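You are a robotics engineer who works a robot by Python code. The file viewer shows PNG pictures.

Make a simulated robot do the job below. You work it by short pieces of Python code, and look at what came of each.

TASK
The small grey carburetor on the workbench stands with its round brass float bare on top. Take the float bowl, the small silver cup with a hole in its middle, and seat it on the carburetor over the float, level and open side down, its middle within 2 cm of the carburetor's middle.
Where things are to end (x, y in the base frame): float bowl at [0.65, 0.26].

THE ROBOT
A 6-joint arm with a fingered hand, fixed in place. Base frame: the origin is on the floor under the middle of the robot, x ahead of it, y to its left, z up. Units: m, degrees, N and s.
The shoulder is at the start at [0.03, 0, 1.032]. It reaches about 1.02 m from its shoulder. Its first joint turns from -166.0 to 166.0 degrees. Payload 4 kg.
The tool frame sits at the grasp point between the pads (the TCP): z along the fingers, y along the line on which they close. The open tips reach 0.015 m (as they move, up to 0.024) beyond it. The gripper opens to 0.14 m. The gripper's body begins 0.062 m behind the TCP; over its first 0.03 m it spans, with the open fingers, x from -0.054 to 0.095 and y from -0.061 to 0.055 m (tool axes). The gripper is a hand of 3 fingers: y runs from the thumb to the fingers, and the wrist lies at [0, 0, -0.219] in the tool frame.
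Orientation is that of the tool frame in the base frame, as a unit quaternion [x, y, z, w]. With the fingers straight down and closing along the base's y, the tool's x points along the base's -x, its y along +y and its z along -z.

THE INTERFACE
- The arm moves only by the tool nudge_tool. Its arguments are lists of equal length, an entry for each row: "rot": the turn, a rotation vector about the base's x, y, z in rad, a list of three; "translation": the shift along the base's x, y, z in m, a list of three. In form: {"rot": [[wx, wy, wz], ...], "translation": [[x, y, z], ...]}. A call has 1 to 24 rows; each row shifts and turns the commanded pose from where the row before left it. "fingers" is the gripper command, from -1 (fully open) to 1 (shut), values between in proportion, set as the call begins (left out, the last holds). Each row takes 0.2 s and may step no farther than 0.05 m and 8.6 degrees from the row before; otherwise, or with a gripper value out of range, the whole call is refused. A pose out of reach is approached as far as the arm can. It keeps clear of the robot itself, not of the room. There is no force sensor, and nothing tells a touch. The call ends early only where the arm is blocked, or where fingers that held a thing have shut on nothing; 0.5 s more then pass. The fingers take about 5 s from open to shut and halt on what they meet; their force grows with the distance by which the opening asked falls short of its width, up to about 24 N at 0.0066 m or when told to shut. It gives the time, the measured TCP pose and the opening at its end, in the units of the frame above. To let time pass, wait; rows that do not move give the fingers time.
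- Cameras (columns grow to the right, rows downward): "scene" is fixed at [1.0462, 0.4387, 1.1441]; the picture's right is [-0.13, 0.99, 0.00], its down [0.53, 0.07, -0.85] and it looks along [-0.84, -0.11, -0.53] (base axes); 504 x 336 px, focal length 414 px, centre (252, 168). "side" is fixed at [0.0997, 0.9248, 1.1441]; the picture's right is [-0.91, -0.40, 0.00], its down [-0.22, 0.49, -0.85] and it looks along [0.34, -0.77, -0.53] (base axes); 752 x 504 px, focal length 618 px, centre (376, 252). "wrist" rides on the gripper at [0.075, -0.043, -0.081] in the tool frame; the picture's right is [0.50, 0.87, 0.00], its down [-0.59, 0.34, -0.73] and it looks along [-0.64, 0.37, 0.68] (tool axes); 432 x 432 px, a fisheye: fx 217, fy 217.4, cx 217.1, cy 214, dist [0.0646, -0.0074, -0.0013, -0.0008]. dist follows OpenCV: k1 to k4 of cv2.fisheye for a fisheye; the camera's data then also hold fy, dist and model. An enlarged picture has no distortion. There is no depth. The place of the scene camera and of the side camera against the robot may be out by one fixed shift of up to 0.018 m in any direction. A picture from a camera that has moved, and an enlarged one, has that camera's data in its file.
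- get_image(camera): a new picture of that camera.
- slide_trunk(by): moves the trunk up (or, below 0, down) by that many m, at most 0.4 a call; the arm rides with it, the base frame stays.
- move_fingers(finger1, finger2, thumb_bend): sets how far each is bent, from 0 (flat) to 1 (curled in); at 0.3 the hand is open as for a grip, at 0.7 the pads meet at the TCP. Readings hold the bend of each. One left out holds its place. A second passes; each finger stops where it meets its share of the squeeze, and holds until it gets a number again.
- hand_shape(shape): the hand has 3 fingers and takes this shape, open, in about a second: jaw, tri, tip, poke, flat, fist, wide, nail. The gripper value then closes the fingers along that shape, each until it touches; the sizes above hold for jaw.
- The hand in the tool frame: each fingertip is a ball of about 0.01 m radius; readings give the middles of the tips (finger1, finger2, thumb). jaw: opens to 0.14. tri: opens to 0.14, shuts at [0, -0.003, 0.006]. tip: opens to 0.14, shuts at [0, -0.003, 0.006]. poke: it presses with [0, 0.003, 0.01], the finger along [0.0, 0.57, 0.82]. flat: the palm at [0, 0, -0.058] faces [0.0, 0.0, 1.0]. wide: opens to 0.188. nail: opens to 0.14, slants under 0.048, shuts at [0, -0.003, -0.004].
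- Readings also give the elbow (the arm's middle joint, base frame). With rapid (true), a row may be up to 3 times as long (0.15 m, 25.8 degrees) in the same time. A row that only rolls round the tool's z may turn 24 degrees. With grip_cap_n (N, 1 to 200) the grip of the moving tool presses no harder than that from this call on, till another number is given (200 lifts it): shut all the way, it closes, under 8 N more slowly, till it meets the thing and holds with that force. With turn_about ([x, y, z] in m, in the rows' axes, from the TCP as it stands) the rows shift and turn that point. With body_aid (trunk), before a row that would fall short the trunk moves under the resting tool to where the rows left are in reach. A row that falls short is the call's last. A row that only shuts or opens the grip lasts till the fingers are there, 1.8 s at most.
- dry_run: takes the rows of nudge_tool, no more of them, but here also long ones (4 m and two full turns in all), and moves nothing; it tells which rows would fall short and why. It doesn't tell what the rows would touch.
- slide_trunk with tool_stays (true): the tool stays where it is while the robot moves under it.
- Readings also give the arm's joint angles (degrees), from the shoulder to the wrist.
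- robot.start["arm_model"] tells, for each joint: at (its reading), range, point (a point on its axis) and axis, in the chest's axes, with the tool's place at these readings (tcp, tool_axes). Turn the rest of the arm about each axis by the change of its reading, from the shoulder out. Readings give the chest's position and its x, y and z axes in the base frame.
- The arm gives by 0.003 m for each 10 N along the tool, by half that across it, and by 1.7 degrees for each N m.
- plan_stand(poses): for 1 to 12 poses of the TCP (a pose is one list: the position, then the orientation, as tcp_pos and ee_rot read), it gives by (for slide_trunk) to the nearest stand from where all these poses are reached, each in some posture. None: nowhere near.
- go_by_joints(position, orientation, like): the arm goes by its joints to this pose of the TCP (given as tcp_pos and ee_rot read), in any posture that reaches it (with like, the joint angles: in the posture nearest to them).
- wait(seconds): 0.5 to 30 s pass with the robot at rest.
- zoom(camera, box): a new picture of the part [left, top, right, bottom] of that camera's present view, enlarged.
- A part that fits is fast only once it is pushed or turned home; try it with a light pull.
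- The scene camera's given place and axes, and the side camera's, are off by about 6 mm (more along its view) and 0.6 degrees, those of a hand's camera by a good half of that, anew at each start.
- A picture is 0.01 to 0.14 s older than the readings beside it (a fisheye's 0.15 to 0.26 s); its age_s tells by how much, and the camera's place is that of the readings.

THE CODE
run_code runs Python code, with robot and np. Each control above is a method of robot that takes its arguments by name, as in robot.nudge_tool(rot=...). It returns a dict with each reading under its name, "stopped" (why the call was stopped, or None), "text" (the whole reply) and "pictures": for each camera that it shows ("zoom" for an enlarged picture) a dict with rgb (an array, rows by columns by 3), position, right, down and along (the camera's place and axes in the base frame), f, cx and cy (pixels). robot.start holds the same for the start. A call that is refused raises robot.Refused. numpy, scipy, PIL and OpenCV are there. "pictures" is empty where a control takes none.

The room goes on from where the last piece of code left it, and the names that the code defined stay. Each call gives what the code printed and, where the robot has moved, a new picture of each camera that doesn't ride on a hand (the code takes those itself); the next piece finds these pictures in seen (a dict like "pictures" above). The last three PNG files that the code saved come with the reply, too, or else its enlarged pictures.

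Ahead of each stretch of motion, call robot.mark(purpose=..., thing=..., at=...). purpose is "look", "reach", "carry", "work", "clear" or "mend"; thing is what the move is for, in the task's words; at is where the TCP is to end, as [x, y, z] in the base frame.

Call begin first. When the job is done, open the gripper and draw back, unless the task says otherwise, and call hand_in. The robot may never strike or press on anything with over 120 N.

Request:
begin()

```text
The code runs in /workdir/runs/start0.
time_s: 0.0
tcp_pos: [0.1388, 0.3697, 0.9178]
ee_rot: [0.0, 1.0, 0.0, 0.0]
finger_gap: 0.1401
shape: jaw
bend: [0.3, 0.3, 0.3]
fingertips: [[0.07, 0.04, 0.0064], [-0.0698, 0.0401, 0.0064], [0.0006, -0.0805, 0.006]]
joint angles: [-73.5, 10.2, 0.0, 138.9, 0.0, 90.0, -16.4]
elbow: [0.0487, 0.0646, 1.3896]
trunk travel left (down, up): [-0.032, 0.558]
chest position: [0.0005, 0.0001, 1.0312]
chest axes: [[1.0, 0.0, -0.0001], [0.0, 1.0, -0.0002], [0.0001, 0.0002, 1.0]]
at 0 s; pictures: scene, side
```

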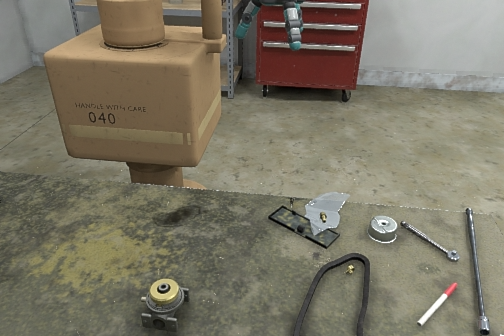

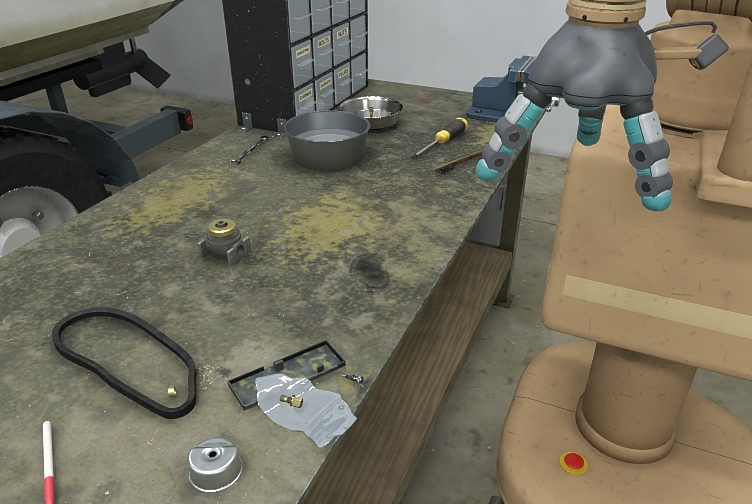

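```python
from PIL import Image
print(robot.start.keys())
print(robot.start['arm_model'])
for k,p in robot.start['pictures'].items():
    print(k,{a:b for a,b in p.items() if a!='rgb'})
Z={}
def zoom(name,cam,box):
    r=robot.zoom(camera=cam,box=box); p=r['pictures']['zoom']; Z[name]=p
    Image.fromarray(np.asarray(p['rgb']).astype(np.uint8)).save(name+'.png')
    print(name,p['rgb'].shape,{a:b for a,b in p.items() if a!='rgb'})
zoom('b_scene','scene',[355,201,411,257])
zoom('b_side','side',[175,424,255,504])
```

```text
dict_keys(['stopped', 'text', 'time_s', 'tcp_pos', 'ee_rot', 'finger_gap', 'shape', 'bend', 'fingertips', 'joint angles', 'elbow', 'trunk travel left (down, up)', 'chest position', 'chest axes', 'pictures', 'arm_model'])
{'at': [-73.55, 10.18, 0.0, 138.9, 0.0, 90.0, -16.45], 'range': [[-164.0, 164.0], [-52.0, 84.0], [0.0, 0.0], [28.0, 167.0], [-164.0, 164.0], [-115.0, 115.0], [-172.0, 172.0]], 'point': [[0.0299, -0.0002, -0.1654], [0.0299, -0.0002, 0.0002], [0.0354, 0.0183, 0.1077], [0.0481, 0.0614, 0.3585], [0.1107, 0.2733, 0.1054], [0.139, 0.3692, 0.1054], [0.139, 0.3692, 0.0404]], 'axis': [[0.0001, 0.0002, -1.0], [0.0, 0.0, 0.0], [0.0, 0.0, 0.0], [0.0, 0.0, 0.0], [0.2832, 0.9591, 0.0002], [-0.9591, 0.2832, -0.0001], [0.0002, 0.0002, -1.0]], 'slides': [False, False, False, False, False, False, False], 'tcp': [0.139, 0.3693, -0.1136], 'tool_axes': [[-1.0, 0.0, -0.0002], [0.0, 1.0, 0.0002], [0.0002, 0.0002, -1.0]]}
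scene {'position': array([1.0462, 0.4387, 1.1441]), 'right': array([-0.128 ,  0.9918,  0.    ]), 'down': array([ 0.5281,  0.0682, -0.8464]), 'along': array([-0.8395, -0.1084, -0.5325]), 'f': 414.1, 'cx': 252.0, 'cy': 168.0, 'age_s': 0.047}
wrist {'position': array([0.0639, 0.3251, 0.9999]), 'right': array([-5.002e-01,  8.659e-01, -6.000e-04]), 'down': array([0.5886, 0.3405, 0.7332]), 'along': array([ 0.6351,  0.3664, -0.68  ]), 'f': 217.0, 'cx': 217.1, 'cy': 214.0, 'fy': 217.4, 'dist': array([ 0.0646, -0.0074, -0.0013, -0.0008]), 'model': 'fisheye', 'age_s': 0.184}
side {'position': array([0.0997, 0.9248, 1.1441]), 'right': array([-0.9144, -0.4049,  0.    ]), 'down': array([-0.2156,  0.4869, -0.8464]), 'along': array([ 0.3427, -0.7739, -0.5325]), 'f': 617.6, 'cx': 376.0, 'cy': 252.0, 'age_s': 0.041}
b_scene (336, 504, 3) {'position': array([1.0462, 0.4387, 1.1441]), 'right': array([-0.128 ,  0.9918,  0.    ]), 'down': array([ 0.5281,  0.0682, -0.8464]), 'along': array([-0.8395, -0.1084, -0.5325]), 'f': 2484.8, 'cx': -534.0, 'cy': -198.0, 'age_s': 0.047}
b_side (504, 752, 3) {'position': array([0.0997, 0.9248, 1.1441]), 'right': array([-0.9144, -0.4049,  0.    ]), 'down': array([-0.2156,  0.4869, -0.8464]), 'along': array([ 0.3427, -0.7739, -0.5325]), 'f': 3890.7, 'cx': 1390.3, 'cy': -1083.6, 'age_s': 0.041}
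at 0 s; pictures: b_scene.png, b_side.png
```

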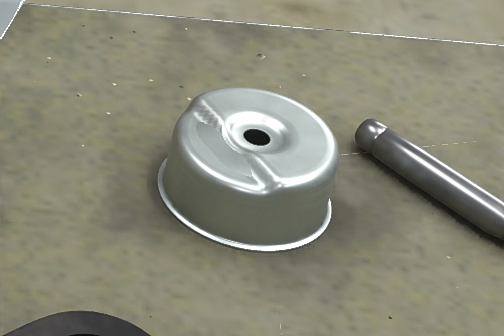

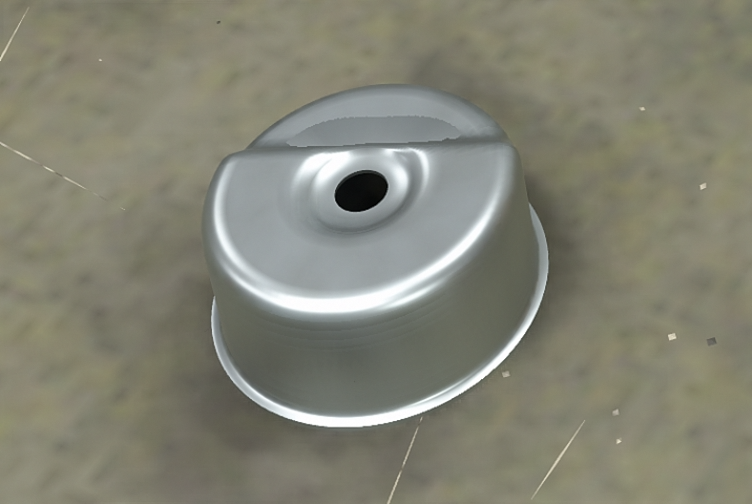

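```python
zoom('c_scene','scene',[130,270,196,336])
zoom('c_side','side',[185,200,265,280])
```

```text
c_scene (336, 504, 3) {'position': array([1.0462, 0.4387, 1.1441]), 'right': array([-0.128 ,  0.9918,  0.    ]), 'down': array([ 0.5281,  0.0682, -0.8464]), 'along': array([-0.8395, -0.1084, -0.5325]), 'f': 2108.3, 'cx': 705.1, 'cy': -519.3, 'age_s': 0.047}
c_side (504, 752, 3) {'position': array([0.0997, 0.9248, 1.1441]), 'right': array([-0.9144, -0.4049,  0.    ]), 'down': array([-0.2156,  0.4869, -0.8464]), 'along': array([ 0.3427, -0.7739, -0.5325]), 'f': 3890.7, 'cx': 1327.3, 'cy': 327.6, 'age_s': 0.041}
at 0 s; pictures: c_scene.png, c_side.png
```

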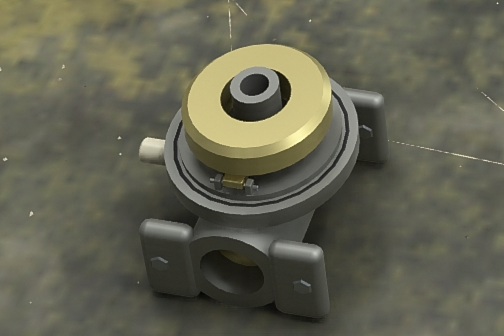

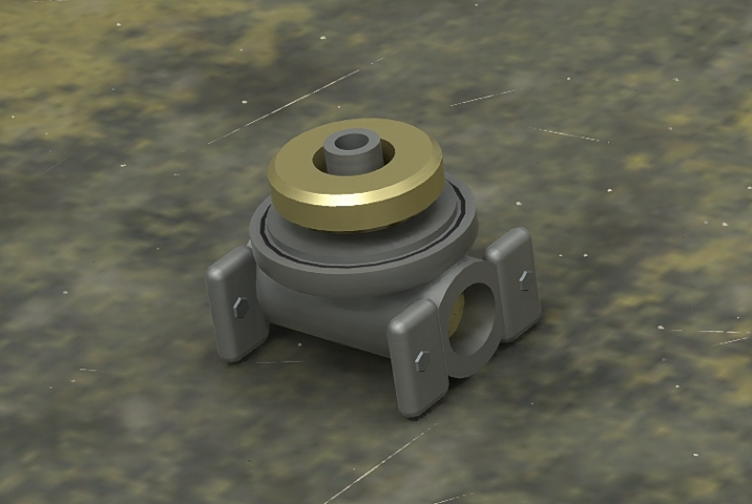

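```python
import cv2
from scipy.spatial.transform import Rotation as Rot
def ray(p,u,v):
    if p.get('model')=='fisheye':
        K=np.array([[p['f'],0,p['cx']],[0,p['fy'],p['cy']],[0,0,1.]])
        x,y=cv2.fisheye.undistortPoints(np.array([[[u,v]]],float),K,np.array(p['dist'],float))[0,0]
    else:
        x,y=(u-p['cx'])/p['f'],(v-p['cy'])/p['f']
    d=x*np.array(p['right'])+y*np.array(p['down'])+np.array(p['along'])
    return np.array(p['position'],float),d/np.linalg.norm(d)
def tri(rs):
    A=np.zeros((3,3));b=np.zeros(3)
    for o,d in rs:
        M=np.eye(3)-np.outer(d,d);A+=M;b+=M@o
    X=np.linalg.solve(A,b)
    return X,[np.linalg.norm(np.cross(X-o,d)) for o,d in rs]
def proj(p,X):
    X=np.atleast_2d(X)-p['position']
    x,y,z=X@p['right'],X@p['down'],X@p['along']
    if p.get('model')=='fisheye':
        r=np.hypot(x,y);th=np.arctan2(r,z);k=p['dist']
        td=th*(1+k[0]*th**2+k[1]*th**4+k[2]*th**6+k[3]*th**8)
        return np.c_[p['cx']+p['f']*td*x/r,p['cy']+p['fy']*td*y/r]
    return np.c_[p['cx']+p['f']*x/z,p['cy']+p['f']*y/z]
def onz(p,u,v,z):
    o,d=ray(p,u,v);return o+d*(z-o[2])/d[2]
print('bowl hole',tri([ray(Z['b_scene'],257,137),ray(Z['b_side'],361,191)]))
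print('carb top',tri([ray(Z['c_scene'],255.5,82),ray(Z['c_side'],352,141)]))
zoom('h_scene','scene',[225,0,315,60])
zoom('h_side','side',[450,40,720,220])
w=robot.get_image(camera='wrist')['pictures']['wrist']; Z['w0']=w
Image.fromarray(w['rgb']).resize((864,864),Image.LANCZOS).save('w0.png')
```

```text
bowl hole (array([0.41836565, 0.60825906, 0.64135926]), [np.float64(0.001571663795284556), np.float64(0.001571663795284562)])
carb top (array([0.65152291, 0.26139619, 0.67889191]), [np.float64(0.003478445678959126), np.float64(0.0034784456789591165)])
h_scene (336, 504, 3) {'position': array([1.0462, 0.4387, 1.1441]), 'right': array([-0.128 ,  0.9918,  0.    ]), 'down': array([ 0.5281,  0.0682, -0.8464]), 'along': array([-0.8395, -0.1084, -0.5325]), 'f': 2319.2, 'cx': 151.2, 'cy': 940.8, 'age_s': 0.047}
h_side (504, 752, 3) {'position': array([0.0997, 0.9248, 1.1441]), 'right': array([-0.9144, -0.4049,  0.    ]), 'down': array([-0.2156,  0.4869, -0.8464]), 'along': array([ 0.3427, -0.7739, -0.5325]), 'f': 1720.1, 'cx': -206.1, 'cy': 591.8, 'age_s': 0.041}
at 0 s; pictures: h_scene.png, h_side.png, w0.png
```

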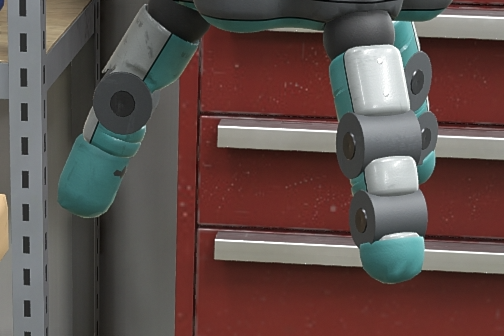

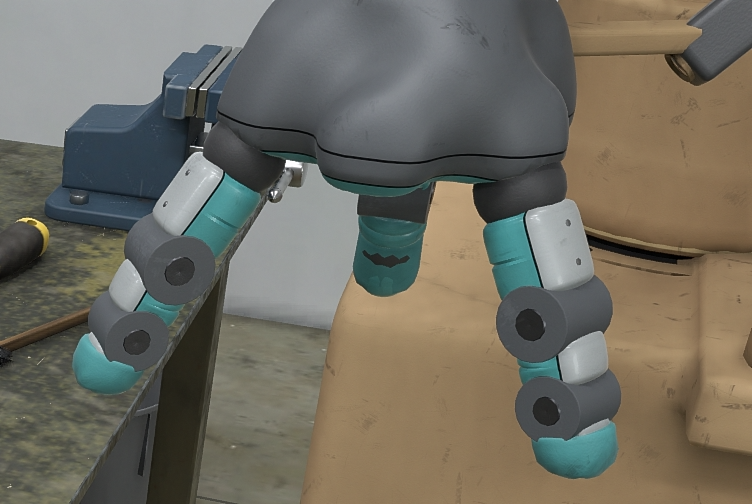

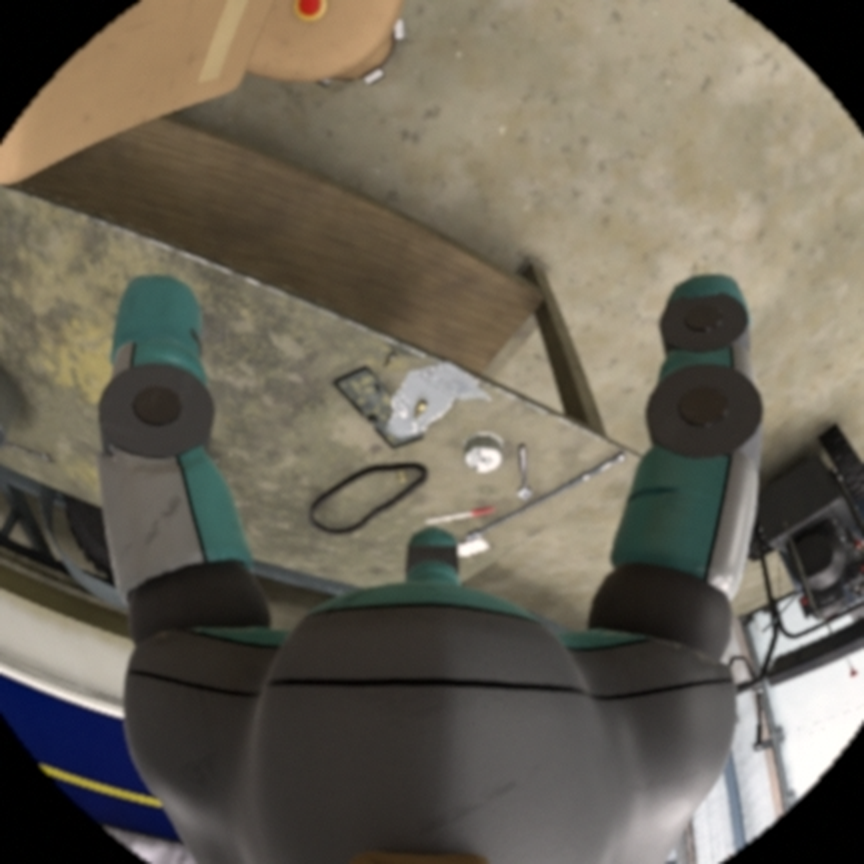

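```python
s=robot.start
R0=Rot.from_quat(s['ee_rot']);T0=np.array(s['tcp_pos'])
tips=R0.apply(np.array(s['fingertips']))+T0
print(tips)
for n in ['h_scene','h_side']: print(n,proj(Z[n],tips))
print('w',proj(Z['w0'],tips)*2)
print('thumb',tri([ray(Z['h_scene'],85,192),ray(Z['h_side'],385,269)]))
print('f2',tri([ray(Z['h_scene'],392,257),ray(Z['h_side'],106,364)]))
from scipy.optimize import least_squares
def fitc(obs,x0):
    def res(x):
        out=[]
        for n,pts in obs:
            for u,v in pts:
                P=onz(Z[n],u,v,x[2]); out.append(np.hypot(P[0]-x[0],P[1]-x[1])-x[3])
        return np.array(out)*1000
    r=least_squares(res,x0);return r.x,np.round(r.fun,1)
def fit1(n,pts,z):
    P=np.array([onz(Z[n],u,v,z) for u,v in pts])
    r=least_squares(lambda x:1000*(np.hypot(P[:,0]-x[0],P[:,1]-x[1])-x[2]),[*P[:,:2].mean(0),0.03]);return np.round(r.x,4),np.round(r.fun,1)
rim_scene=[(158,180),(163,202),(185,226),(220,243),(260,251),(300,247),(323,232),(332,210),(163,160)]
rim_side=[(211,320),(222,368),(260,408),(330,428),(400,420),(470,388),(525,333),(548,270),(540,222)]
for z in [0.605,0.61,0.615]:
    print(z,fit1('b_scene',rim_scene,z),fit1('b_side',rim_side,z))
g_scene=[(174,150),(182,178),(210,199),(250,205),(300,190),(335,162),(350,125),(340,97)]
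g_side=[(261,225),(275,250),(310,265),(350,267),(400,257),(445,234),(465,205),(455,184)]
for z in [0.645,0.65,0.655]:
    print(z,fit1('c_scene',g_scene,z),fit1('c_side',g_side,z))
zoom('w0z','wrist',[216,200,276,260])
```

```text
[[0.0688 0.4097 0.9114]
 [0.2086 0.4098 0.9114]
 [0.1382 0.2892 0.9118]]
h_scene [[387.00327077 154.70230949]
 [370.62941422 249.82514737]
 [ 68.80924857 187.35247661]]
h_side [[589.57330353 433.27320118]
 [128.66205513 354.3528738 ]
 [401.61259389 260.36753515]]
w [[714.35604409 296.50046148]
 [436.5627324  542.45868099]
 [161.66572119 295.53738221]]
thumb (array([0.14272109, 0.29636834, 0.91086629]), [np.float64(0.0005289492290389208), np.float64(0.000528949229039013)])
f2 (array([0.21385103, 0.41769034, 0.91044615]), [np.float64(0.00013928102625122306), np.float64(0.00013928102625136794)])
0.605 (array([0.4013, 0.611 , 0.0276]), array([-0.4,  0. ,  0.3, -0.2, -0.1,  0.2, -0.1, -0.1,  0.3])) (array([0.4269, 0.6019, 0.0275]), array([-0.1,  0. ,  0.2,  0. , -0.1, -0. , -0. ,  0. ,  0. ]))
0.61 (array([0.4073, 0.6094, 0.0274]), array([-0.4,  0. ,  0.3, -0.2, -0.1,  0.2, -0.1, -0.1,  0.3])) (array([0.4239, 0.6049, 0.0272]), array([-0.1,  0. ,  0.2,  0. , -0.1, -0. , -0. ,  0. ,  0. ]))
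0.615 (array([0.4133, 0.6078, 0.0271]), array([-0.4,  0. ,  0.3, -0.2, -0.1,  0.2, -0.1, -0.1,  0.2])) (array([0.4209, 0.6079, 0.027 ]), array([-0.1,  0. ,  0.2,  0. , -0.1, -0. , -0. ,  0. ,  0. ]))
0.645 (array([0.6386, 0.2528, 0.0257]), array([-0.3,  0.2,  0.2,  0.1, -0.4, -0. ,  0.4, -0.2])) (array([0.6655, 0.249 , 0.0253]), array([-0.3, -0.2,  0.6,  0.4, -0.4, -0.6,  0.2,  0.3]))
0.65 (array([0.6427, 0.2547, 0.0255]), array([-0.3,  0.2,  0.2,  0.1, -0.4, -0. ,  0.4, -0.2])) (array([0.6598, 0.2558, 0.025 ]), array([-0.3, -0.2,  0.5,  0.4, -0.4, -0.6,  0.2,  0.3]))
0.655 (array([0.6468, 0.2565, 0.0252]), array([-0.3,  0.2,  0.2,  0.1, -0.4, -0. ,  0.4, -0.2])) (array([0.6542, 0.2626, 0.0248]), array([-0.3, -0.2,  0.5,  0.4, -0.4, -0.6,  0.2,  0.3]))
w0z (432, 432, 3) {'position': array([0.0639, 0.3251, 0.9999]), 'right': array([-5.002e-01,  8.659e-01, -6.000e-04]), 'down': array([0.5886, 0.3405, 0.7332]), 'along': array([ 0.6351,  0.3664, -0.68  ]), 'f': 1511.8, 'cx': 7.5, 'cy': 100.3, 'age_s': 0.184}
at 0 s; pictures: w0z.png
```

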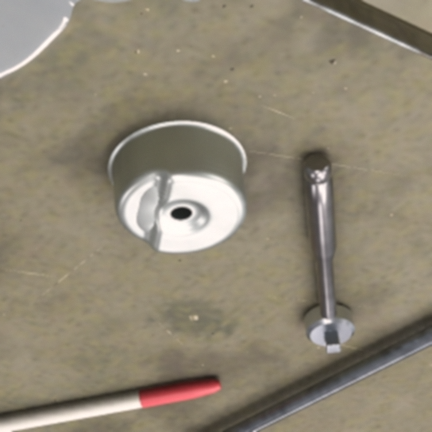

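```python
print(tri([ray(Z['w0z'],181,212.5),ray(Z['b_scene'],257,137),ray(Z['b_side'],361,191)]))
for z in [0.635,0.64,0.645]: print(onz(Z['w0z'],181,212.5,z))
rim_w=[(108,168),(115,147),(140,128),(180,120),(215,126),(238,142),(247,163)]
for z in [0.61,0.615,0.62]: print(z,fit1('w0z',rim_w,z))
# neighbours
for nm,(u,v) in dict(ratchet_end=(318,160),ratchet_head=(330,325),pen=(215,388),bag=(70,25),bag2=(20,70)).items(): print(nm,onz(Z['w0z'],u,v,0.622))
# step line on the bowl
print('step',onz(Z['b_side'],232,155,0.644),onz(Z['b_side'],510,143,0.644))
for yaw in [0,30,60,90,-30,-60,-90,180]:
    q=(Rot.from_euler('z',yaw,degrees=True)*R0).as_quat()
    r=robot.plan_stand(poses=[[0.414,0.603,0.635,*q],[0.414,0.603,0.75,*q],[0.65,0.26,0.75,*q],[0.65,0.26,0.67,*q]])
    print(yaw,r['text'])
```

```text
(array([0.41925389, 0.60750218, 0.6413064 ]), [np.float64(0.0012426680994738677), np.float64(0.0015533631521290352), np.float64(0.001987719621370959)])
[0.4263068  0.61149201 0.635     ]
[0.42134096 0.60756776 0.64      ]
[0.41637513 0.60364351 0.645     ]
0.61 (array([0.4278, 0.6127, 0.0275]), array([-0.3,  0.1,  0.4, -0. , -0.2, -0.3,  0.4]))
0.615 (array([0.4232, 0.609 , 0.0272]), array([-0.3,  0.1,  0.4, -0. , -0.2, -0.3,  0.4]))
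0.62 (array([0.4185, 0.6053, 0.0268]), array([-0.3,  0.1,  0.4, -0. , -0.2, -0.3,  0.4]))
ratchet_end [0.386343   0.64874907 0.622     ]
ratchet_head [0.47139444 0.723228   0.622     ]
pen [0.53820995 0.70963713 0.622     ]
bag [0.3724794  0.52827156 0.622     ]
bag2 [0.40071203 0.52459502 0.622     ]
step [0.4403689  0.61402467 0.644     ] [0.40102055 0.5939697  0.644     ]
0 by: 0.0
30 by: 0.0
60 by: 0.0
90 by: 0.0
-30 by: 0.0
-60 by: 0.0
-90 by: 0.0
180 by: 0.0
at 0 s; pictures: scene, side
```

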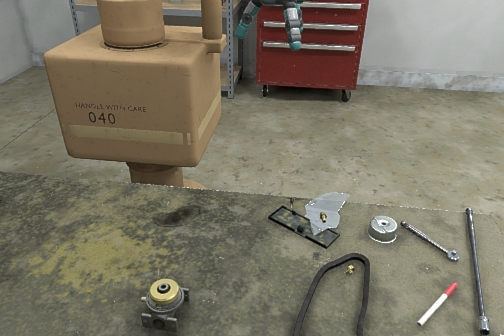

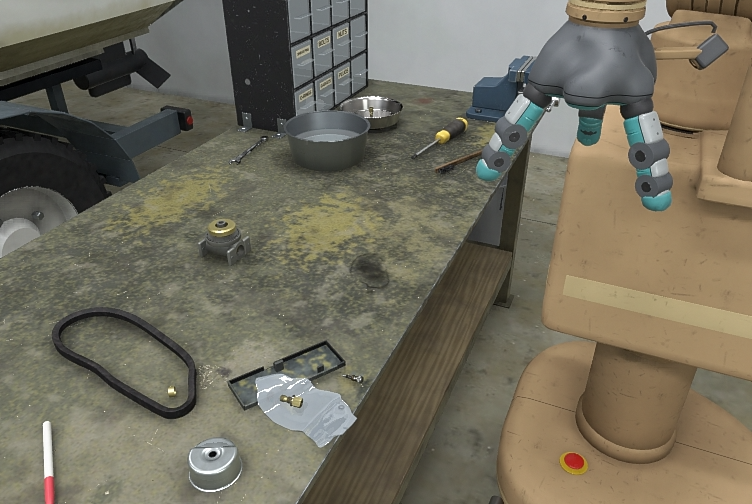

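```python
cmdT=T0.copy();cmdR=R0
def prof(n):
    t=np.linspace(0,1,n+1);return 0.5-0.5*np.cos(np.pi*t)
def rows_path(pts,Rt,n,rot_end=1.0):
    # Bezier path through control points, eased by arc length
    from math import comb
    C=np.array([cmdT]+[np.array(p,float) for p in pts]);k=len(C)-1
    u=np.linspace(0,1,400)[:,None]
    B=sum(comb(k,i)*u**i*(1-u)**(k-i)*C[i] for i in range(k+1))
    L=np.r_[0,np.cumsum(np.linalg.norm(np.diff(B,axis=0),axis=1))]
    sp=prof(n)
    P=np.c_[[np.interp(sp*L[-1],L,B[:,j]) for j in range(3)]].T if L[-1]>0 else np.repeat(C[:1],n+1,0)
    rv=(Rt*cmdR.inv()).as_rotvec()
    sr=np.clip(sp/rot_end,0,1)
    return np.diff(P,axis=0),np.diff(sr)[:,None]*rv[None],P
def show(r):
    for k in ['stopped','time_s','tcp_pos','ee_rot','finger_gap','bend','fingertips','joint angles']: print(k,r.get(k))
def go(pts,n,Rt=None,dry=False,**kw):
    global cmdT,cmdR,last
    Rt=cmdR if Rt is None else Rt
    tr,ro,P=rows_path(pts,Rt,n)
    if dry:
        print(np.round(P,3));print(robot.dry_run(rot=ro.tolist(),translation=tr.tolist())['text']);return
    r=robot.nudge_tool(rot=ro.tolist(),translation=tr.tolist(),**kw)
    cmdT=np.array(pts[-1],float);cmdR=Rt;last=r;show(r);return r
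Rg=Rot.from_euler('z',30,degrees=True)*R0
path=[[0.40,0.59,0.86],[0.415,0.603,0.70]]
tr,ro,P=rows_path(path,Rg,16)
d=robot.dry_run(rot=ro.tolist(),translation=tr.tolist());print(d['text'],np.linalg.norm(tr,axis=1).max())
```

```text
would fall short: row 2, 3, 4, 5, 6, 7, 8, 9, 10, 11, 12, 13, 14, 15, 16 (row 2: the arm would meet the robot's body; short by 0.005 m and 0.0 degrees; another posture of the arm reaches the last pose; with body_aid the robot looks for a place from which the rows are in reach)
fingertips at the last pose, as now bent (base frame): [[0.335, 0.603, 0.695], [0.456, 0.673, 0.695], [0.455, 0.534, 0.695]] 0.0438516397684104
at 0 s; pictures: scene, side
```

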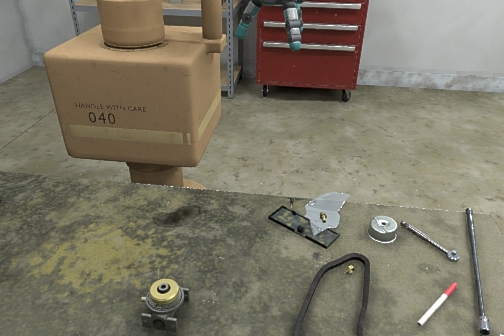

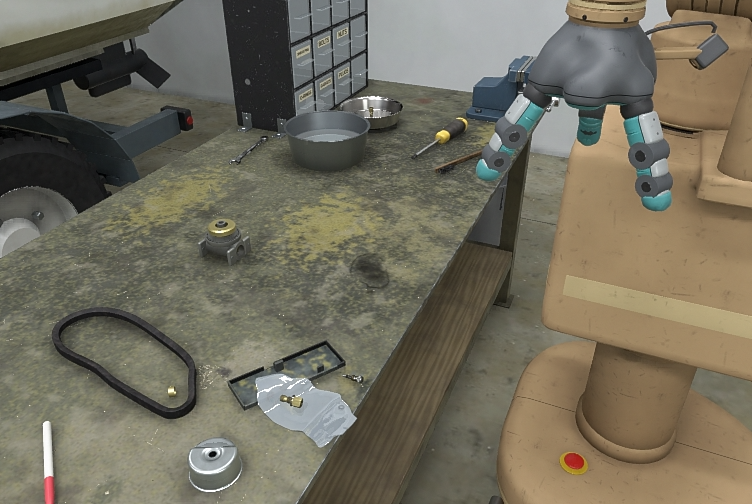

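```python
for path in ([[0.20,0.55,0.918],[0.41,0.60,0.84],[0.415,0.603,0.70]],
             [[0.14,0.55,0.918],[0.41,0.60,0.84],[0.415,0.603,0.70]],
             [[0.25,0.52,0.93],[0.41,0.60,0.86],[0.415,0.603,0.70]],
             [[0.40,0.59,0.92],[0.415,0.603,0.70]]):
    for Rt in (Rg,R0):
        tr,ro,P=rows_path(path,Rt,17)
        d=robot.dry_run(rot=ro.tolist(),translation=tr.tolist());print(path[0],Rt is Rg,d['text'].split('\n')[0][:230],np.linalg.norm(tr,axis=1).max())
```

```text
[0.2, 0.55, 0.918] True would fall short: row 3, 4, 5, 6, 7, 8, 9, 10, 11, 12, 13, 14, 15, 16, 17 (row 3: the arm would meet the robot's body; short by 0.02 m and 1.0 degrees; another posture of the arm reaches the last pose; with body_aid the robot look 0.04356092452359449
[0.2, 0.55, 0.918] False would fall short: row 3, 4, 5, 6, 7, 8, 9, 10, 11, 12, 13, 14, 15, 16, 17 (row 3: the arm would meet the robot's body; short by 0.02 m and 0.0 degrees; another posture of the arm reaches the last pose; with body_aid the robot look 0.04356092452359449
[0.14, 0.55, 0.918] True would fall short: row 3, 4, 5, 6, 7, 8, 9, 10, 11, 12, 13, 14, 15, 16, 17 (row 3: the arm would meet the robot's body; short by 0.02 m and 1.0 degrees; another posture of the arm reaches the last pose; with body_aid the robot look 0.04422070872918956
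[0.14, 0.55, 0.918] False would fall short: row 3, 4, 5, 6, 7, 8, 9, 10, 11, 12, 13, 14, 15, 16, 17 (row 3: the arm would meet the robot's body; short by 0.02 m and 0.0 degrees; another posture of the arm reaches the last pose; with body_aid the robot look 0.04422070872918956
[0.25, 0.52, 0.93] True would fall short: row 3, 4, 5, 6, 7, 8, 9, 10, 11, 12, 13, 14, 15, 16, 17 (row 3: the arm would meet the robot's body; short by 0.02 m and 1.0 degrees; another posture of the arm reaches the last pose; with body_aid the robot look 0.04376189653923481
[0.25, 0.52, 0.93] False would fall short: row 3, 4, 5, 6, 7, 8, 9, 10, 11, 12, 13, 14, 15, 16, 17 (row 3: the arm would meet the robot's body; short by 0.02 m and 0.0 degrees; another posture of the arm reaches the last pose; with body_aid the robot look 0.04376189653923481
[0.4, 0.59, 0.92] True would fall short: row 3, 4, 5, 6, 7, 8, 9, 10, 11, 12, 13, 14, 15, 16, 17 (row 3: the arm would meet the robot's body; short by 0.02 m and 1.0 degrees; another posture of the arm reaches the last pose; with body_aid the robot look 0.04336697842392687
[0.4, 0.59, 0.92] False would fall short: row 3, 4, 5, 6, 7, 8, 9, 10, 11, 12, 13, 14, 15, 16, 17 (row 3: the arm would meet the robot's body; short by 0.02 m and 0.0 degrees; another posture of the arm reaches the last pose; with body_aid the robot look 0.04336697842392687
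at 0 s; pictures: scene, side
```

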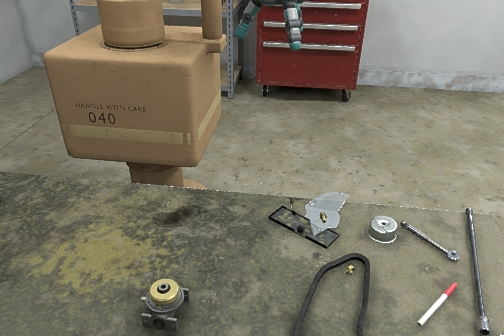

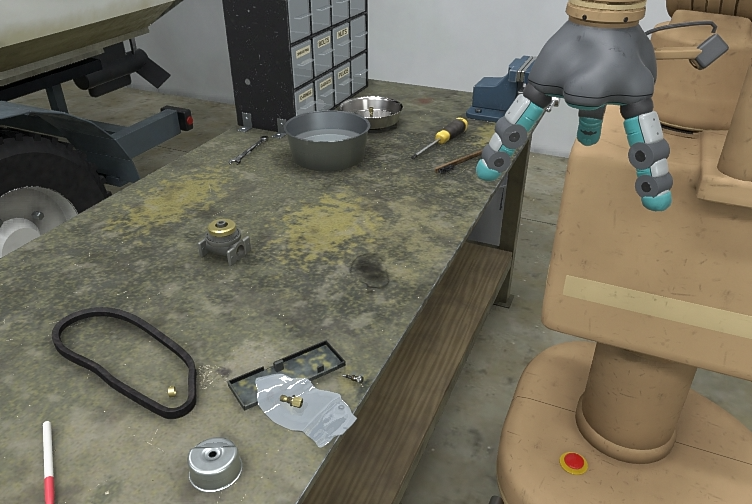

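```python
for t in ([0.03,0,0],[-0.03,0,0],[0,0.03,0],[0,-0.03,0],[0,0,0.03],[0,0,-0.03],[0.03,-0.01,0],[0.02,0.02,0.02],[0.02,0.02,-0.02],[0.004,0.004,0],[0.1,0.1,0],[0.276,0.233,-0.218],[0.276,0.233,0]):
    d=robot.dry_run(rot=[[0,0,0]],translation=[t]);print(t,d['text'].split('\n')[0][:330])
print(d.keys())
```

```text
[0.03, 0, 0] every row is in reach
[-0.03, 0, 0] would fall short: row 1 (row 1: the arm would meet the robot's body; short by 0.006 m and 0.0 degrees; no clear posture reaches the last pose from here; it does with the tool turned by [11.0, 11.0, 0.0] degrees about the base axes; with body_aid the robot looks for a place from which the rows are in reach)
[0, 0.03, 0] would fall short: row 1 (row 1: the arm would meet the robot's body; short by 0.016 m and 0.0 degrees; the last pose is in reach with the trunk moved by 0.1 m; with body_aid the robot looks for a place from which the rows are in reach)
[0, -0.03, 0] every row is in reach
[0, 0, 0.03] every row is in reach
[0, 0, -0.03] would fall short: row 1 (row 1: the arm would meet the robot's body; short by 0.018 m and 0.0 degrees; the last pose is in reach with the trunk moved by 0.1 m; with body_aid the robot looks for a place from which the rows are in reach)
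[0.03, -0.01, 0] every row is in reach
[0.02, 0.02, 0.02] every row is in reach
[0.02, 0.02, -0.02] would fall short: row 1 (row 1: the arm would meet the robot's body; short by 0.026 m and 0.0 degrees; the last pose is in reach with the trunk moved by 0.1 m; with body_aid the robot looks for a place from which the rows are in reach)
[0.004, 0.004, 0] every row is in reach
[0.1, 0.1, 0] would fall short: row 1 (row 1: the arm would meet the robot's body; short by 0.128 m and 0.0 degrees; the last pose is in reach with the trunk moved by 0.05 m; with body_aid the robot looks for a place from which the rows are in reach)
[0.276, 0.233, -0.218] would fall short: row 1 (row 1: the arm would meet the robot's body; short by 0.413 m and 0.0 degrees; another posture of the arm reaches the last pose; with body_aid the robot looks for a place from which the rows are in reach)
[0.276, 0.233, 0] would fall short: row 1 (row 1: the arm would meet the robot's body; short by 0.347 m and 0.0 degrees; another posture of the arm reaches the last pose; with body_aid the robot looks for a place from which the rows are in reach)
dict_keys(['stopped', 'text', 'would fall short', 'fingertips at the last pose, as now bent (base frame)', 'pictures'])
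at 0 s; pictures: scene, side
```

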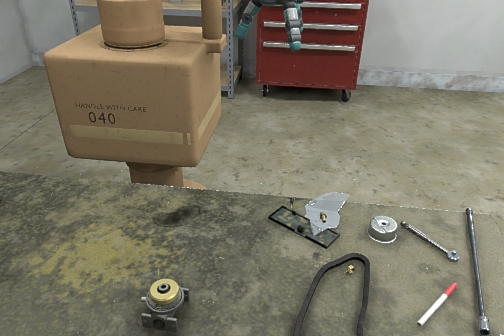

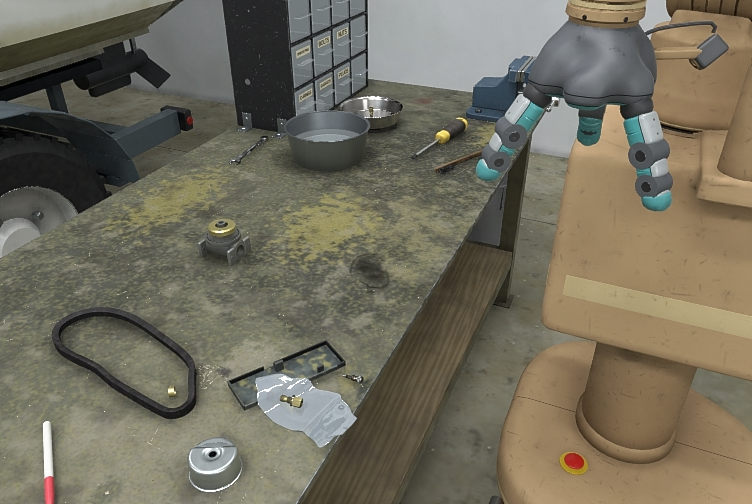

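```python
for path in ([[0.28,0.33,0.918],[0.41,0.59,0.88],[0.415,0.603,0.70]],
             [[0.28,0.37,0.918],[0.41,0.59,0.88],[0.415,0.603,0.70]],
             [[0.33,0.30,0.918],[0.41,0.59,0.88],[0.415,0.603,0.70]],
             [[0.36,0.30,0.918],[0.44,0.57,0.88],[0.415,0.603,0.70]],
             [[0.40,0.25,0.918],[0.50,0.52,0.85],[0.415,0.603,0.70]]):
        tr,ro,P=rows_path(path,Rg,20)
        d=robot.dry_run(rot=ro.tolist(),translation=tr.tolist());print(path[:2],d['text'].split('\n')[0][:300],np.linalg.norm(tr,axis=1).max())
```

```text
[[0.28, 0.33, 0.918], [0.41, 0.59, 0.88]] would fall short: row 4, 5, 6, 7, 8, 9, 10, 11, 12, 13, 14, 15, 16, 17, 18, 19, 20 (row 4: the arm would meet the robot's body; short by 0.011 m and 1.0 degrees; another posture of the arm reaches the last pose; with body_aid the robot looks for a place from which the rows are in reach) 0.03777317715434316
[[0.28, 0.37, 0.918], [0.41, 0.59, 0.88]] would fall short: row 4, 5, 6, 7, 8, 9, 10, 11, 12, 13, 14, 15, 16, 17, 18, 19 (row 4: the arm would meet the robot's body; short by 0.019 m and 1.0 degrees; another posture of the arm reaches the last pose; with body_aid the robot looks for a place from which the rows are in reach) 0.03718495449323162
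[[0.33, 0.3, 0.918], [0.41, 0.59, 0.88]] would fall short: row 5, 6, 7, 8, 9, 10, 11, 12, 13, 14, 15, 16, 17, 18, 19, 20 (row 5: the arm would meet the robot's body; short by 0.024 m and 2.0 degrees; another posture of the arm reaches the last pose; with body_aid the robot looks for a place from which the rows are in reach) 0.03939168795877454
[[0.36, 0.3, 0.918], [0.44, 0.57, 0.88]] would fall short: row 5, 6, 7, 8, 9, 10, 11, 12, 13, 14, 15, 16, 17, 18, 19, 20 (row 5: the arm would meet the robot's body; short by 0.025 m and 2.0 degrees; another posture of the arm reaches the last pose; with body_aid the robot looks for a place from which the rows are in reach) 0.04070017487101945
[[0.4, 0.25, 0.918], [0.5, 0.52, 0.85]] would fall short: row 5, 6, 7, 8, 9, 10, 11, 12, 13, 14, 15, 16, 17, 18, 19, 20 (row 5: the arm would meet the robot's body; short by 0.016 m and 1.0 degrees; another posture of the arm reaches the last pose; with body_aid the robot looks for a place from which the rows are in reach) 0.04458452932096207
at 0 s; pictures: scene, side
```

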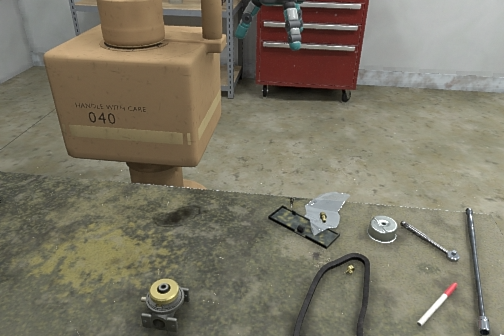

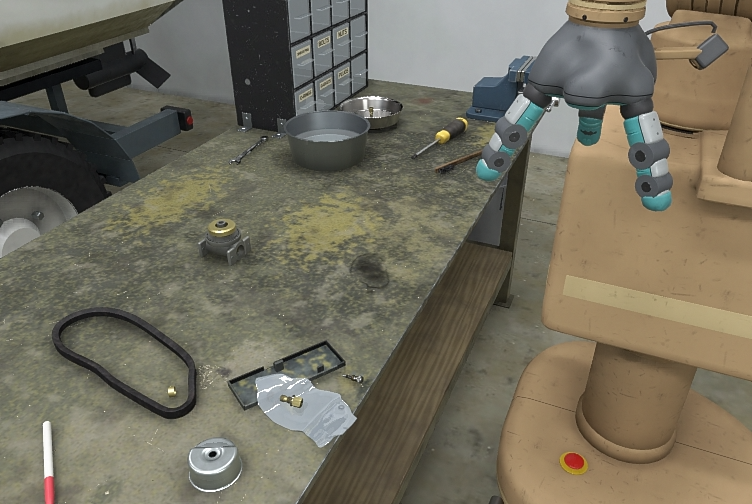

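```python
S0=np.array([0.03,0,0])
def pol(a,r,z): return S0+np.array([r*np.cos(np.radians(a)),r*np.sin(np.radians(a)),z])
def dry_pts(pts,rots=None):
    P=np.array([cmdT]+list(pts));tr=np.diff(P,axis=0)
    ro=np.zeros_like(tr) if rots is None else np.array(rots)
    return robot.dry_run(rot=ro.tolist(),translation=tr.tolist())
a0=np.degrees(np.arctan2(T0[1],T0[0]-0.03));r0=np.hypot(T0[1],T0[0]-0.03);print(a0,r0)
for A in [65,57,50,45,40,35,30,20,10]:
    pts=[pol(a,r0,0.918) for a in np.linspace(a0,A,7)[1:]]+[pol(A,r,0.918) for r in np.arange(0.40,0.73,0.04)]+[pol(A,0.72,0.8),pol(A,0.72,0.7),pol(A,0.72,0.63)]
    d=dry_pts(pts);print(A,d['text'].split('\n')[0][:200])
zoom('body_scene','scene',[40,0,300,170])
zoom('body_side','side',[540,0,752,250])
```

```text
73.6012304552696 0.3853771269808316
65 would fall short: row 7, 8, 9, 10, 11, 12, 13, 14, 15, 16, 17, 18 (row 7: the arm would meet the robot's body; short by 0.01 m and 0.0 degrees; no clear posture reaches the last pose from here; it doe
57 would fall short: row 8, 9, 10, 11, 12, 13, 14, 15, 16, 17, 18 (row 8: the arm would meet the robot's body; short by 0.041 m and 0.0 degrees; no clear posture reaches the last pose from here; it does 
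50 would fall short: row 18 (row 18: joint 2 at its end (1 is at the shoulder); short by 0.004 m and 0.0 degrees; no clear posture reaches the last pose from here; it does with the tool turned by [15.0, 
45 would fall short: row 18 (row 18: joint 2 at its end (1 is at the shoulder); short by 0.005 m and 0.0 degrees; no clear posture reaches the last pose from here; it does with the tool turned by [15.0, 
40 would fall short: row 18 (row 18: joint 2 at its end (1 is at the shoulder); short by 0.004 m and 0.0 degrees; no clear posture reaches the last pose from here; it does with the tool turned by [15.0, 
35 would fall short: row 18 (row 18: joint 2 at its end (1 is at the shoulder); short by 0.005 m and 0.0 degrees; no clear posture reaches the last pose from here; it does with the tool turned by [15.0, 
30 would fall short: row 18 (row 18: joint 2 at its end (1 is at the shoulder); short by 0.005 m and 0.0 degrees; no clear posture reaches the last pose from here; it does with the tool turned by [15.0, 
20 would fall short: row 18 (row 18: joint 2 at its end (1 is at the shoulder); short by 0.005 m and 0.0 degrees; no clear posture reaches the last pose from here; it does with the tool turned by [15.0, 
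10 would fall short: row 18 (row 18: joint 2 at its end (1 is at the shoulder); short by 0.005 m and 0.0 degrees; no clear posture reaches the last pose from here; it does with the tool turned by [11.0, 
body_scene (336, 504, 3) {'position': array([1.0462, 0.4387, 1.1441]), 'right': array([-0.128 ,  0.9918,  0.    ]), 'down': array([ 0.5281,  0.0682, -0.8464]), 'along': array([-0.8395, -0.1084, -0.5325]), 'f': 802.8, 'cx': 411.0, 'cy': 325.7, 'age_s': 0.047}
body_side (504, 752, 3) {'position': array([0.0997, 0.9248, 1.1441]), 'right': array([-0.9144, -0.4049,  0.    ]), 'down': array([-0.2156,  0.4869, -0.8464]), 'along': array([ 0.3427, -0.7739, -0.5325]), 'f': 1245.0, 'cx': -6.0, 'cy': 508.0, 'age_s': 0.041}
at 0 s; pictures: scene, side, body_scene.png, body_side.png
```

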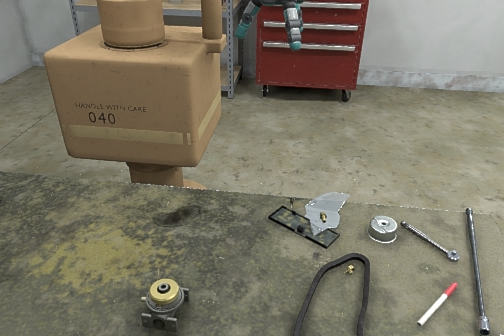

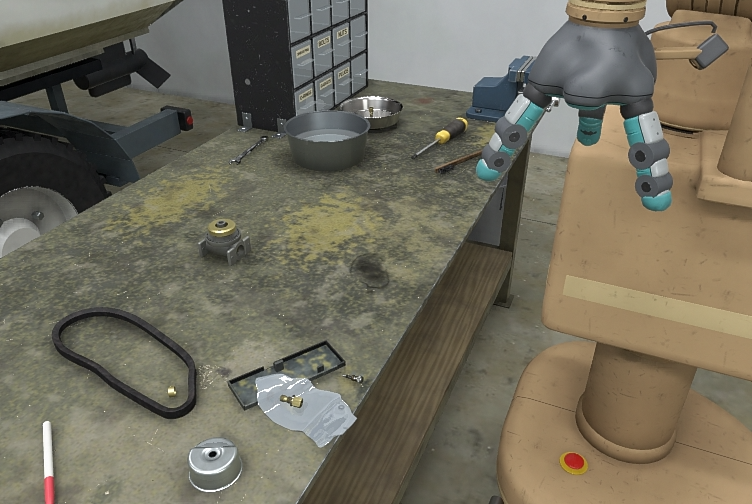

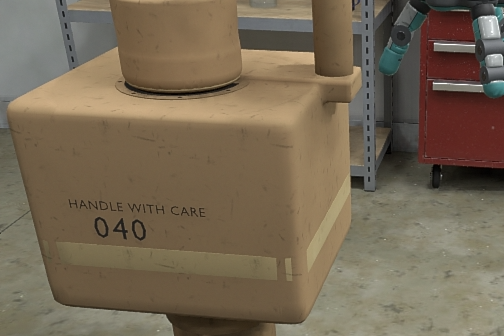

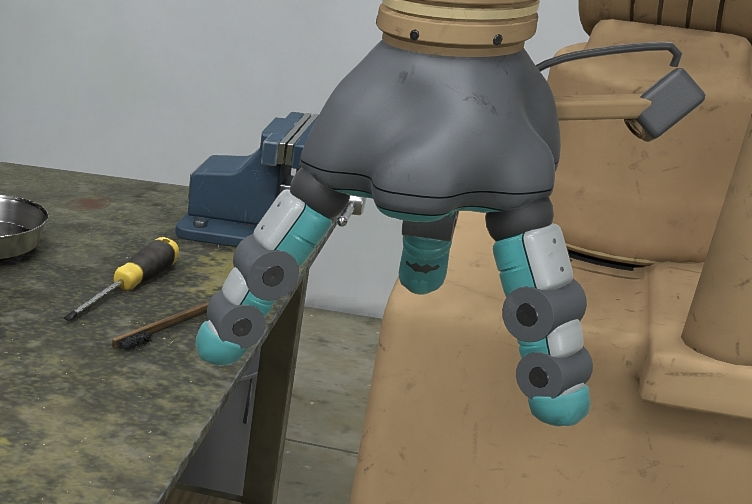

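```python
cands=([[0.27,0.31,0.918],[0.28,0.22,0.93],[0.44,0.57,0.86],[0.415,0.603,0.70]],
       [[0.30,0.28,0.918],[0.27,0.22,0.93],[0.44,0.57,0.86],[0.415,0.603,0.70]],
       [[0.30,0.18,0.93],[0.43,0.56,0.88],[0.415,0.603,0.70]],
       [[0.32,0.15,0.93],[0.43,0.56,0.88],[0.415,0.603,0.70]],
       [[0.33,0.18,0.94],[0.45,0.52,0.88],[0.415,0.603,0.70]],
       [[0.33,0.21,0.94],[0.45,0.50,0.88],[0.415,0.603,0.70]])
for path in cands:
        tr,ro,P=rows_path(path,Rg,20)
        tr=np.r_[tr,[[0,0,-0.03],[0,0,-0.03]]];ro=np.r_[ro,np.zeros((2,3))]
        d=robot.dry_run(rot=ro.tolist(),translation=tr.tolist());print(path[:2],d['text'].split('\n')[0][:200],np.linalg.norm(tr,axis=1).max())
        print('   ',[(int(np.degrees(np.arctan2(p[1],p[0]-.03))),round(float(np.hypot(p[1],p[0]-.03)),2)) for p in P[2:16]])
```

```text
[[0.27, 0.31, 0.918], [0.28, 0.22, 0.93]] would fall short: row 8, 9, 10, 11, 12, 13, 14, 15, 16, 17, 18, 19, 20, 21, 22 (row 8: the arm would meet the robot's body; short by 0.026 m and 1.0 degrees; another posture of the arm reaches the las 0.04268493533114191
    [(71, 0.38), (69, 0.38), (65, 0.38), (61, 0.38), (56, 0.39), (53, 0.41), (51, 0.45), (51, 0.49), (52, 0.53), (52, 0.56), (53, 0.6), (54, 0.63), (55, 0.66), (55, 0.68)]
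[[0.3, 0.28, 0.918], [0.27, 0.22, 0.93]] every row is in reach 0.043980149334895094
    [(71, 0.38), (69, 0.38), (65, 0.38), (61, 0.37), (56, 0.38), (51, 0.4), (50, 0.44), (50, 0.48), (51, 0.52), (52, 0.56), (53, 0.59), (54, 0.63), (55, 0.66), (55, 0.68)]
[[0.3, 0.18, 0.93], [0.43, 0.56, 0.88]] would fall short: row 8, 9, 10, 11, 12, 13, 14, 15, 16, 17, 18, 19, 20, 21, 22 (row 8: the arm would meet the robot's body; short by 0.032 m and 2.0 degrees; another posture of the arm reaches the las 0.04333599357428789
    [(71, 0.38), (69, 0.37), (66, 0.37), (61, 0.37), (57, 0.38), (53, 0.41), (52, 0.44), (51, 0.48), (52, 0.52), (52, 0.56), (53, 0.6), (54, 0.63), (55, 0.66), (55, 0.68)]
[[0.32, 0.15, 0.93], [0.43, 0.56, 0.88]] every row is in reach 0.044925333024769754
    [(71, 0.38), (69, 0.37), (65, 0.36), (61, 0.36), (56, 0.37), (52, 0.39), (50, 0.43), (50, 0.47), (50, 0.52), (51, 0.56), (52, 0.59), (53, 0.63), (54, 0.66), (55, 0.68)]
[[0.33, 0.18, 0.94], [0.45, 0.52, 0.88]] every row is in reach 0.04485971987388858
    [(71, 0.38), (69, 0.37), (65, 0.37), (61, 0.37), (56, 0.38), (51, 0.4), (49, 0.44), (49, 0.48), (49, 0.52), (50, 0.56), (51, 0.6), (52, 0.63), (53, 0.66), (54, 0.68)]
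[[0.33, 0.21, 0.94], [0.45, 0.5, 0.88]] every row is in reach 0.043882344010509014
    [(71, 0.38), (69, 0.38), (65, 0.37), (61, 0.37), (56, 0.39), (52, 0.41), (50, 0.45), (49, 0.49), (49, 0.53), (50, 0.57), (51, 0.6), (52, 0.63), (53, 0.66), (54, 0.68)]
at 0 s; pictures: scene, side
```

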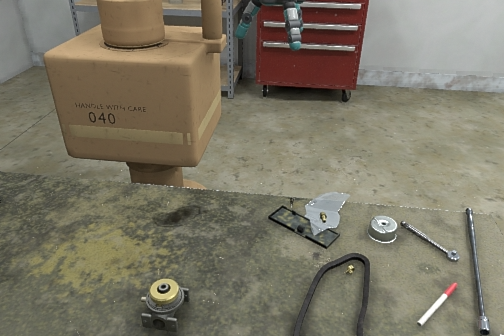

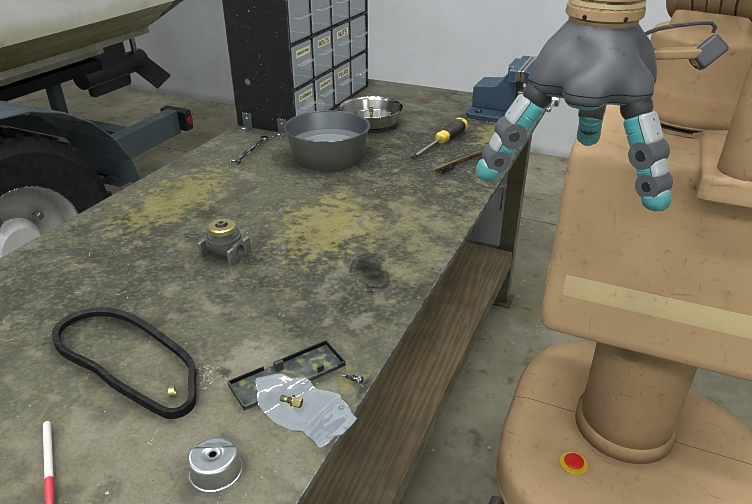

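```python
path=[[0.34,0.18,0.94],[0.45,0.51,0.88],[0.415,0.603,0.70]]
tr,ro,P=rows_path(path,Rg,22)
d=robot.dry_run(rot=ro.tolist(),translation=tr.tolist());print(d['text'])
assert 'every row' in d['text']
robot.mark(purpose='reach',thing='float bowl',at=[0.415,0.603,0.70])
r=go(path,22,Rg,fingers=-0.3)
w=robot.get_image(camera='wrist')['pictures']['wrist']; Z['w1']=w
Image.fromarray(w['rgb']).resize((864,864),Image.LANCZOS).save('w1.png')
zoom('s1','scene',[325,150,460,260])
zoom('d1','side',[110,330,320,504])
```

```text
every row is in reach
fingertips at the last pose, as now bent (base frame): [[0.334, 0.602, 0.695], [0.456, 0.672, 0.695], [0.455, 0.533, 0.695]]
stopped None
time_s 4.9
tcp_pos [0.4154, 0.603, 0.6993]
ee_rot [-0.256, 0.967, -0.001, 0.001]
finger_gap 0.0908
bend [0.44, 0.44, 0.44]
fingertips [[0.0478, 0.0274, 0.006], [-0.0474, 0.0278, 0.0059], [0.0004, -0.056, 0.0057]]
joint angles [-57.5, 74.9, 0.0, 128.3, -0.1, 90.1, -62.2]
s1 (336, 504, 3) {'position': array([1.0462, 0.4387, 1.1441]), 'right': array([-0.128 ,  0.9918,  0.    ]), 'down': array([ 0.5281,  0.0682, -0.8464]), 'along': array([-0.8395, -0.1084, -0.5325]), 'f': 1265.0, 'cx': -177.2, 'cy': 55.0, 'age_s': 0.026}
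d1 (504, 752, 3) {'position': array([0.0997, 0.9248, 1.1441]), 'right': array([-0.9144, -0.4049,  0.    ]), 'down': array([-0.2156,  0.4869, -0.8464]), 'along': array([ 0.3427, -0.7739, -0.5325]), 'f': 1788.8, 'cx': 842.3, 'cy': -225.9, 'age_s': 0.02}
at 5 s; pictures: scene, side, w1.png, s1.png, d1.png
```

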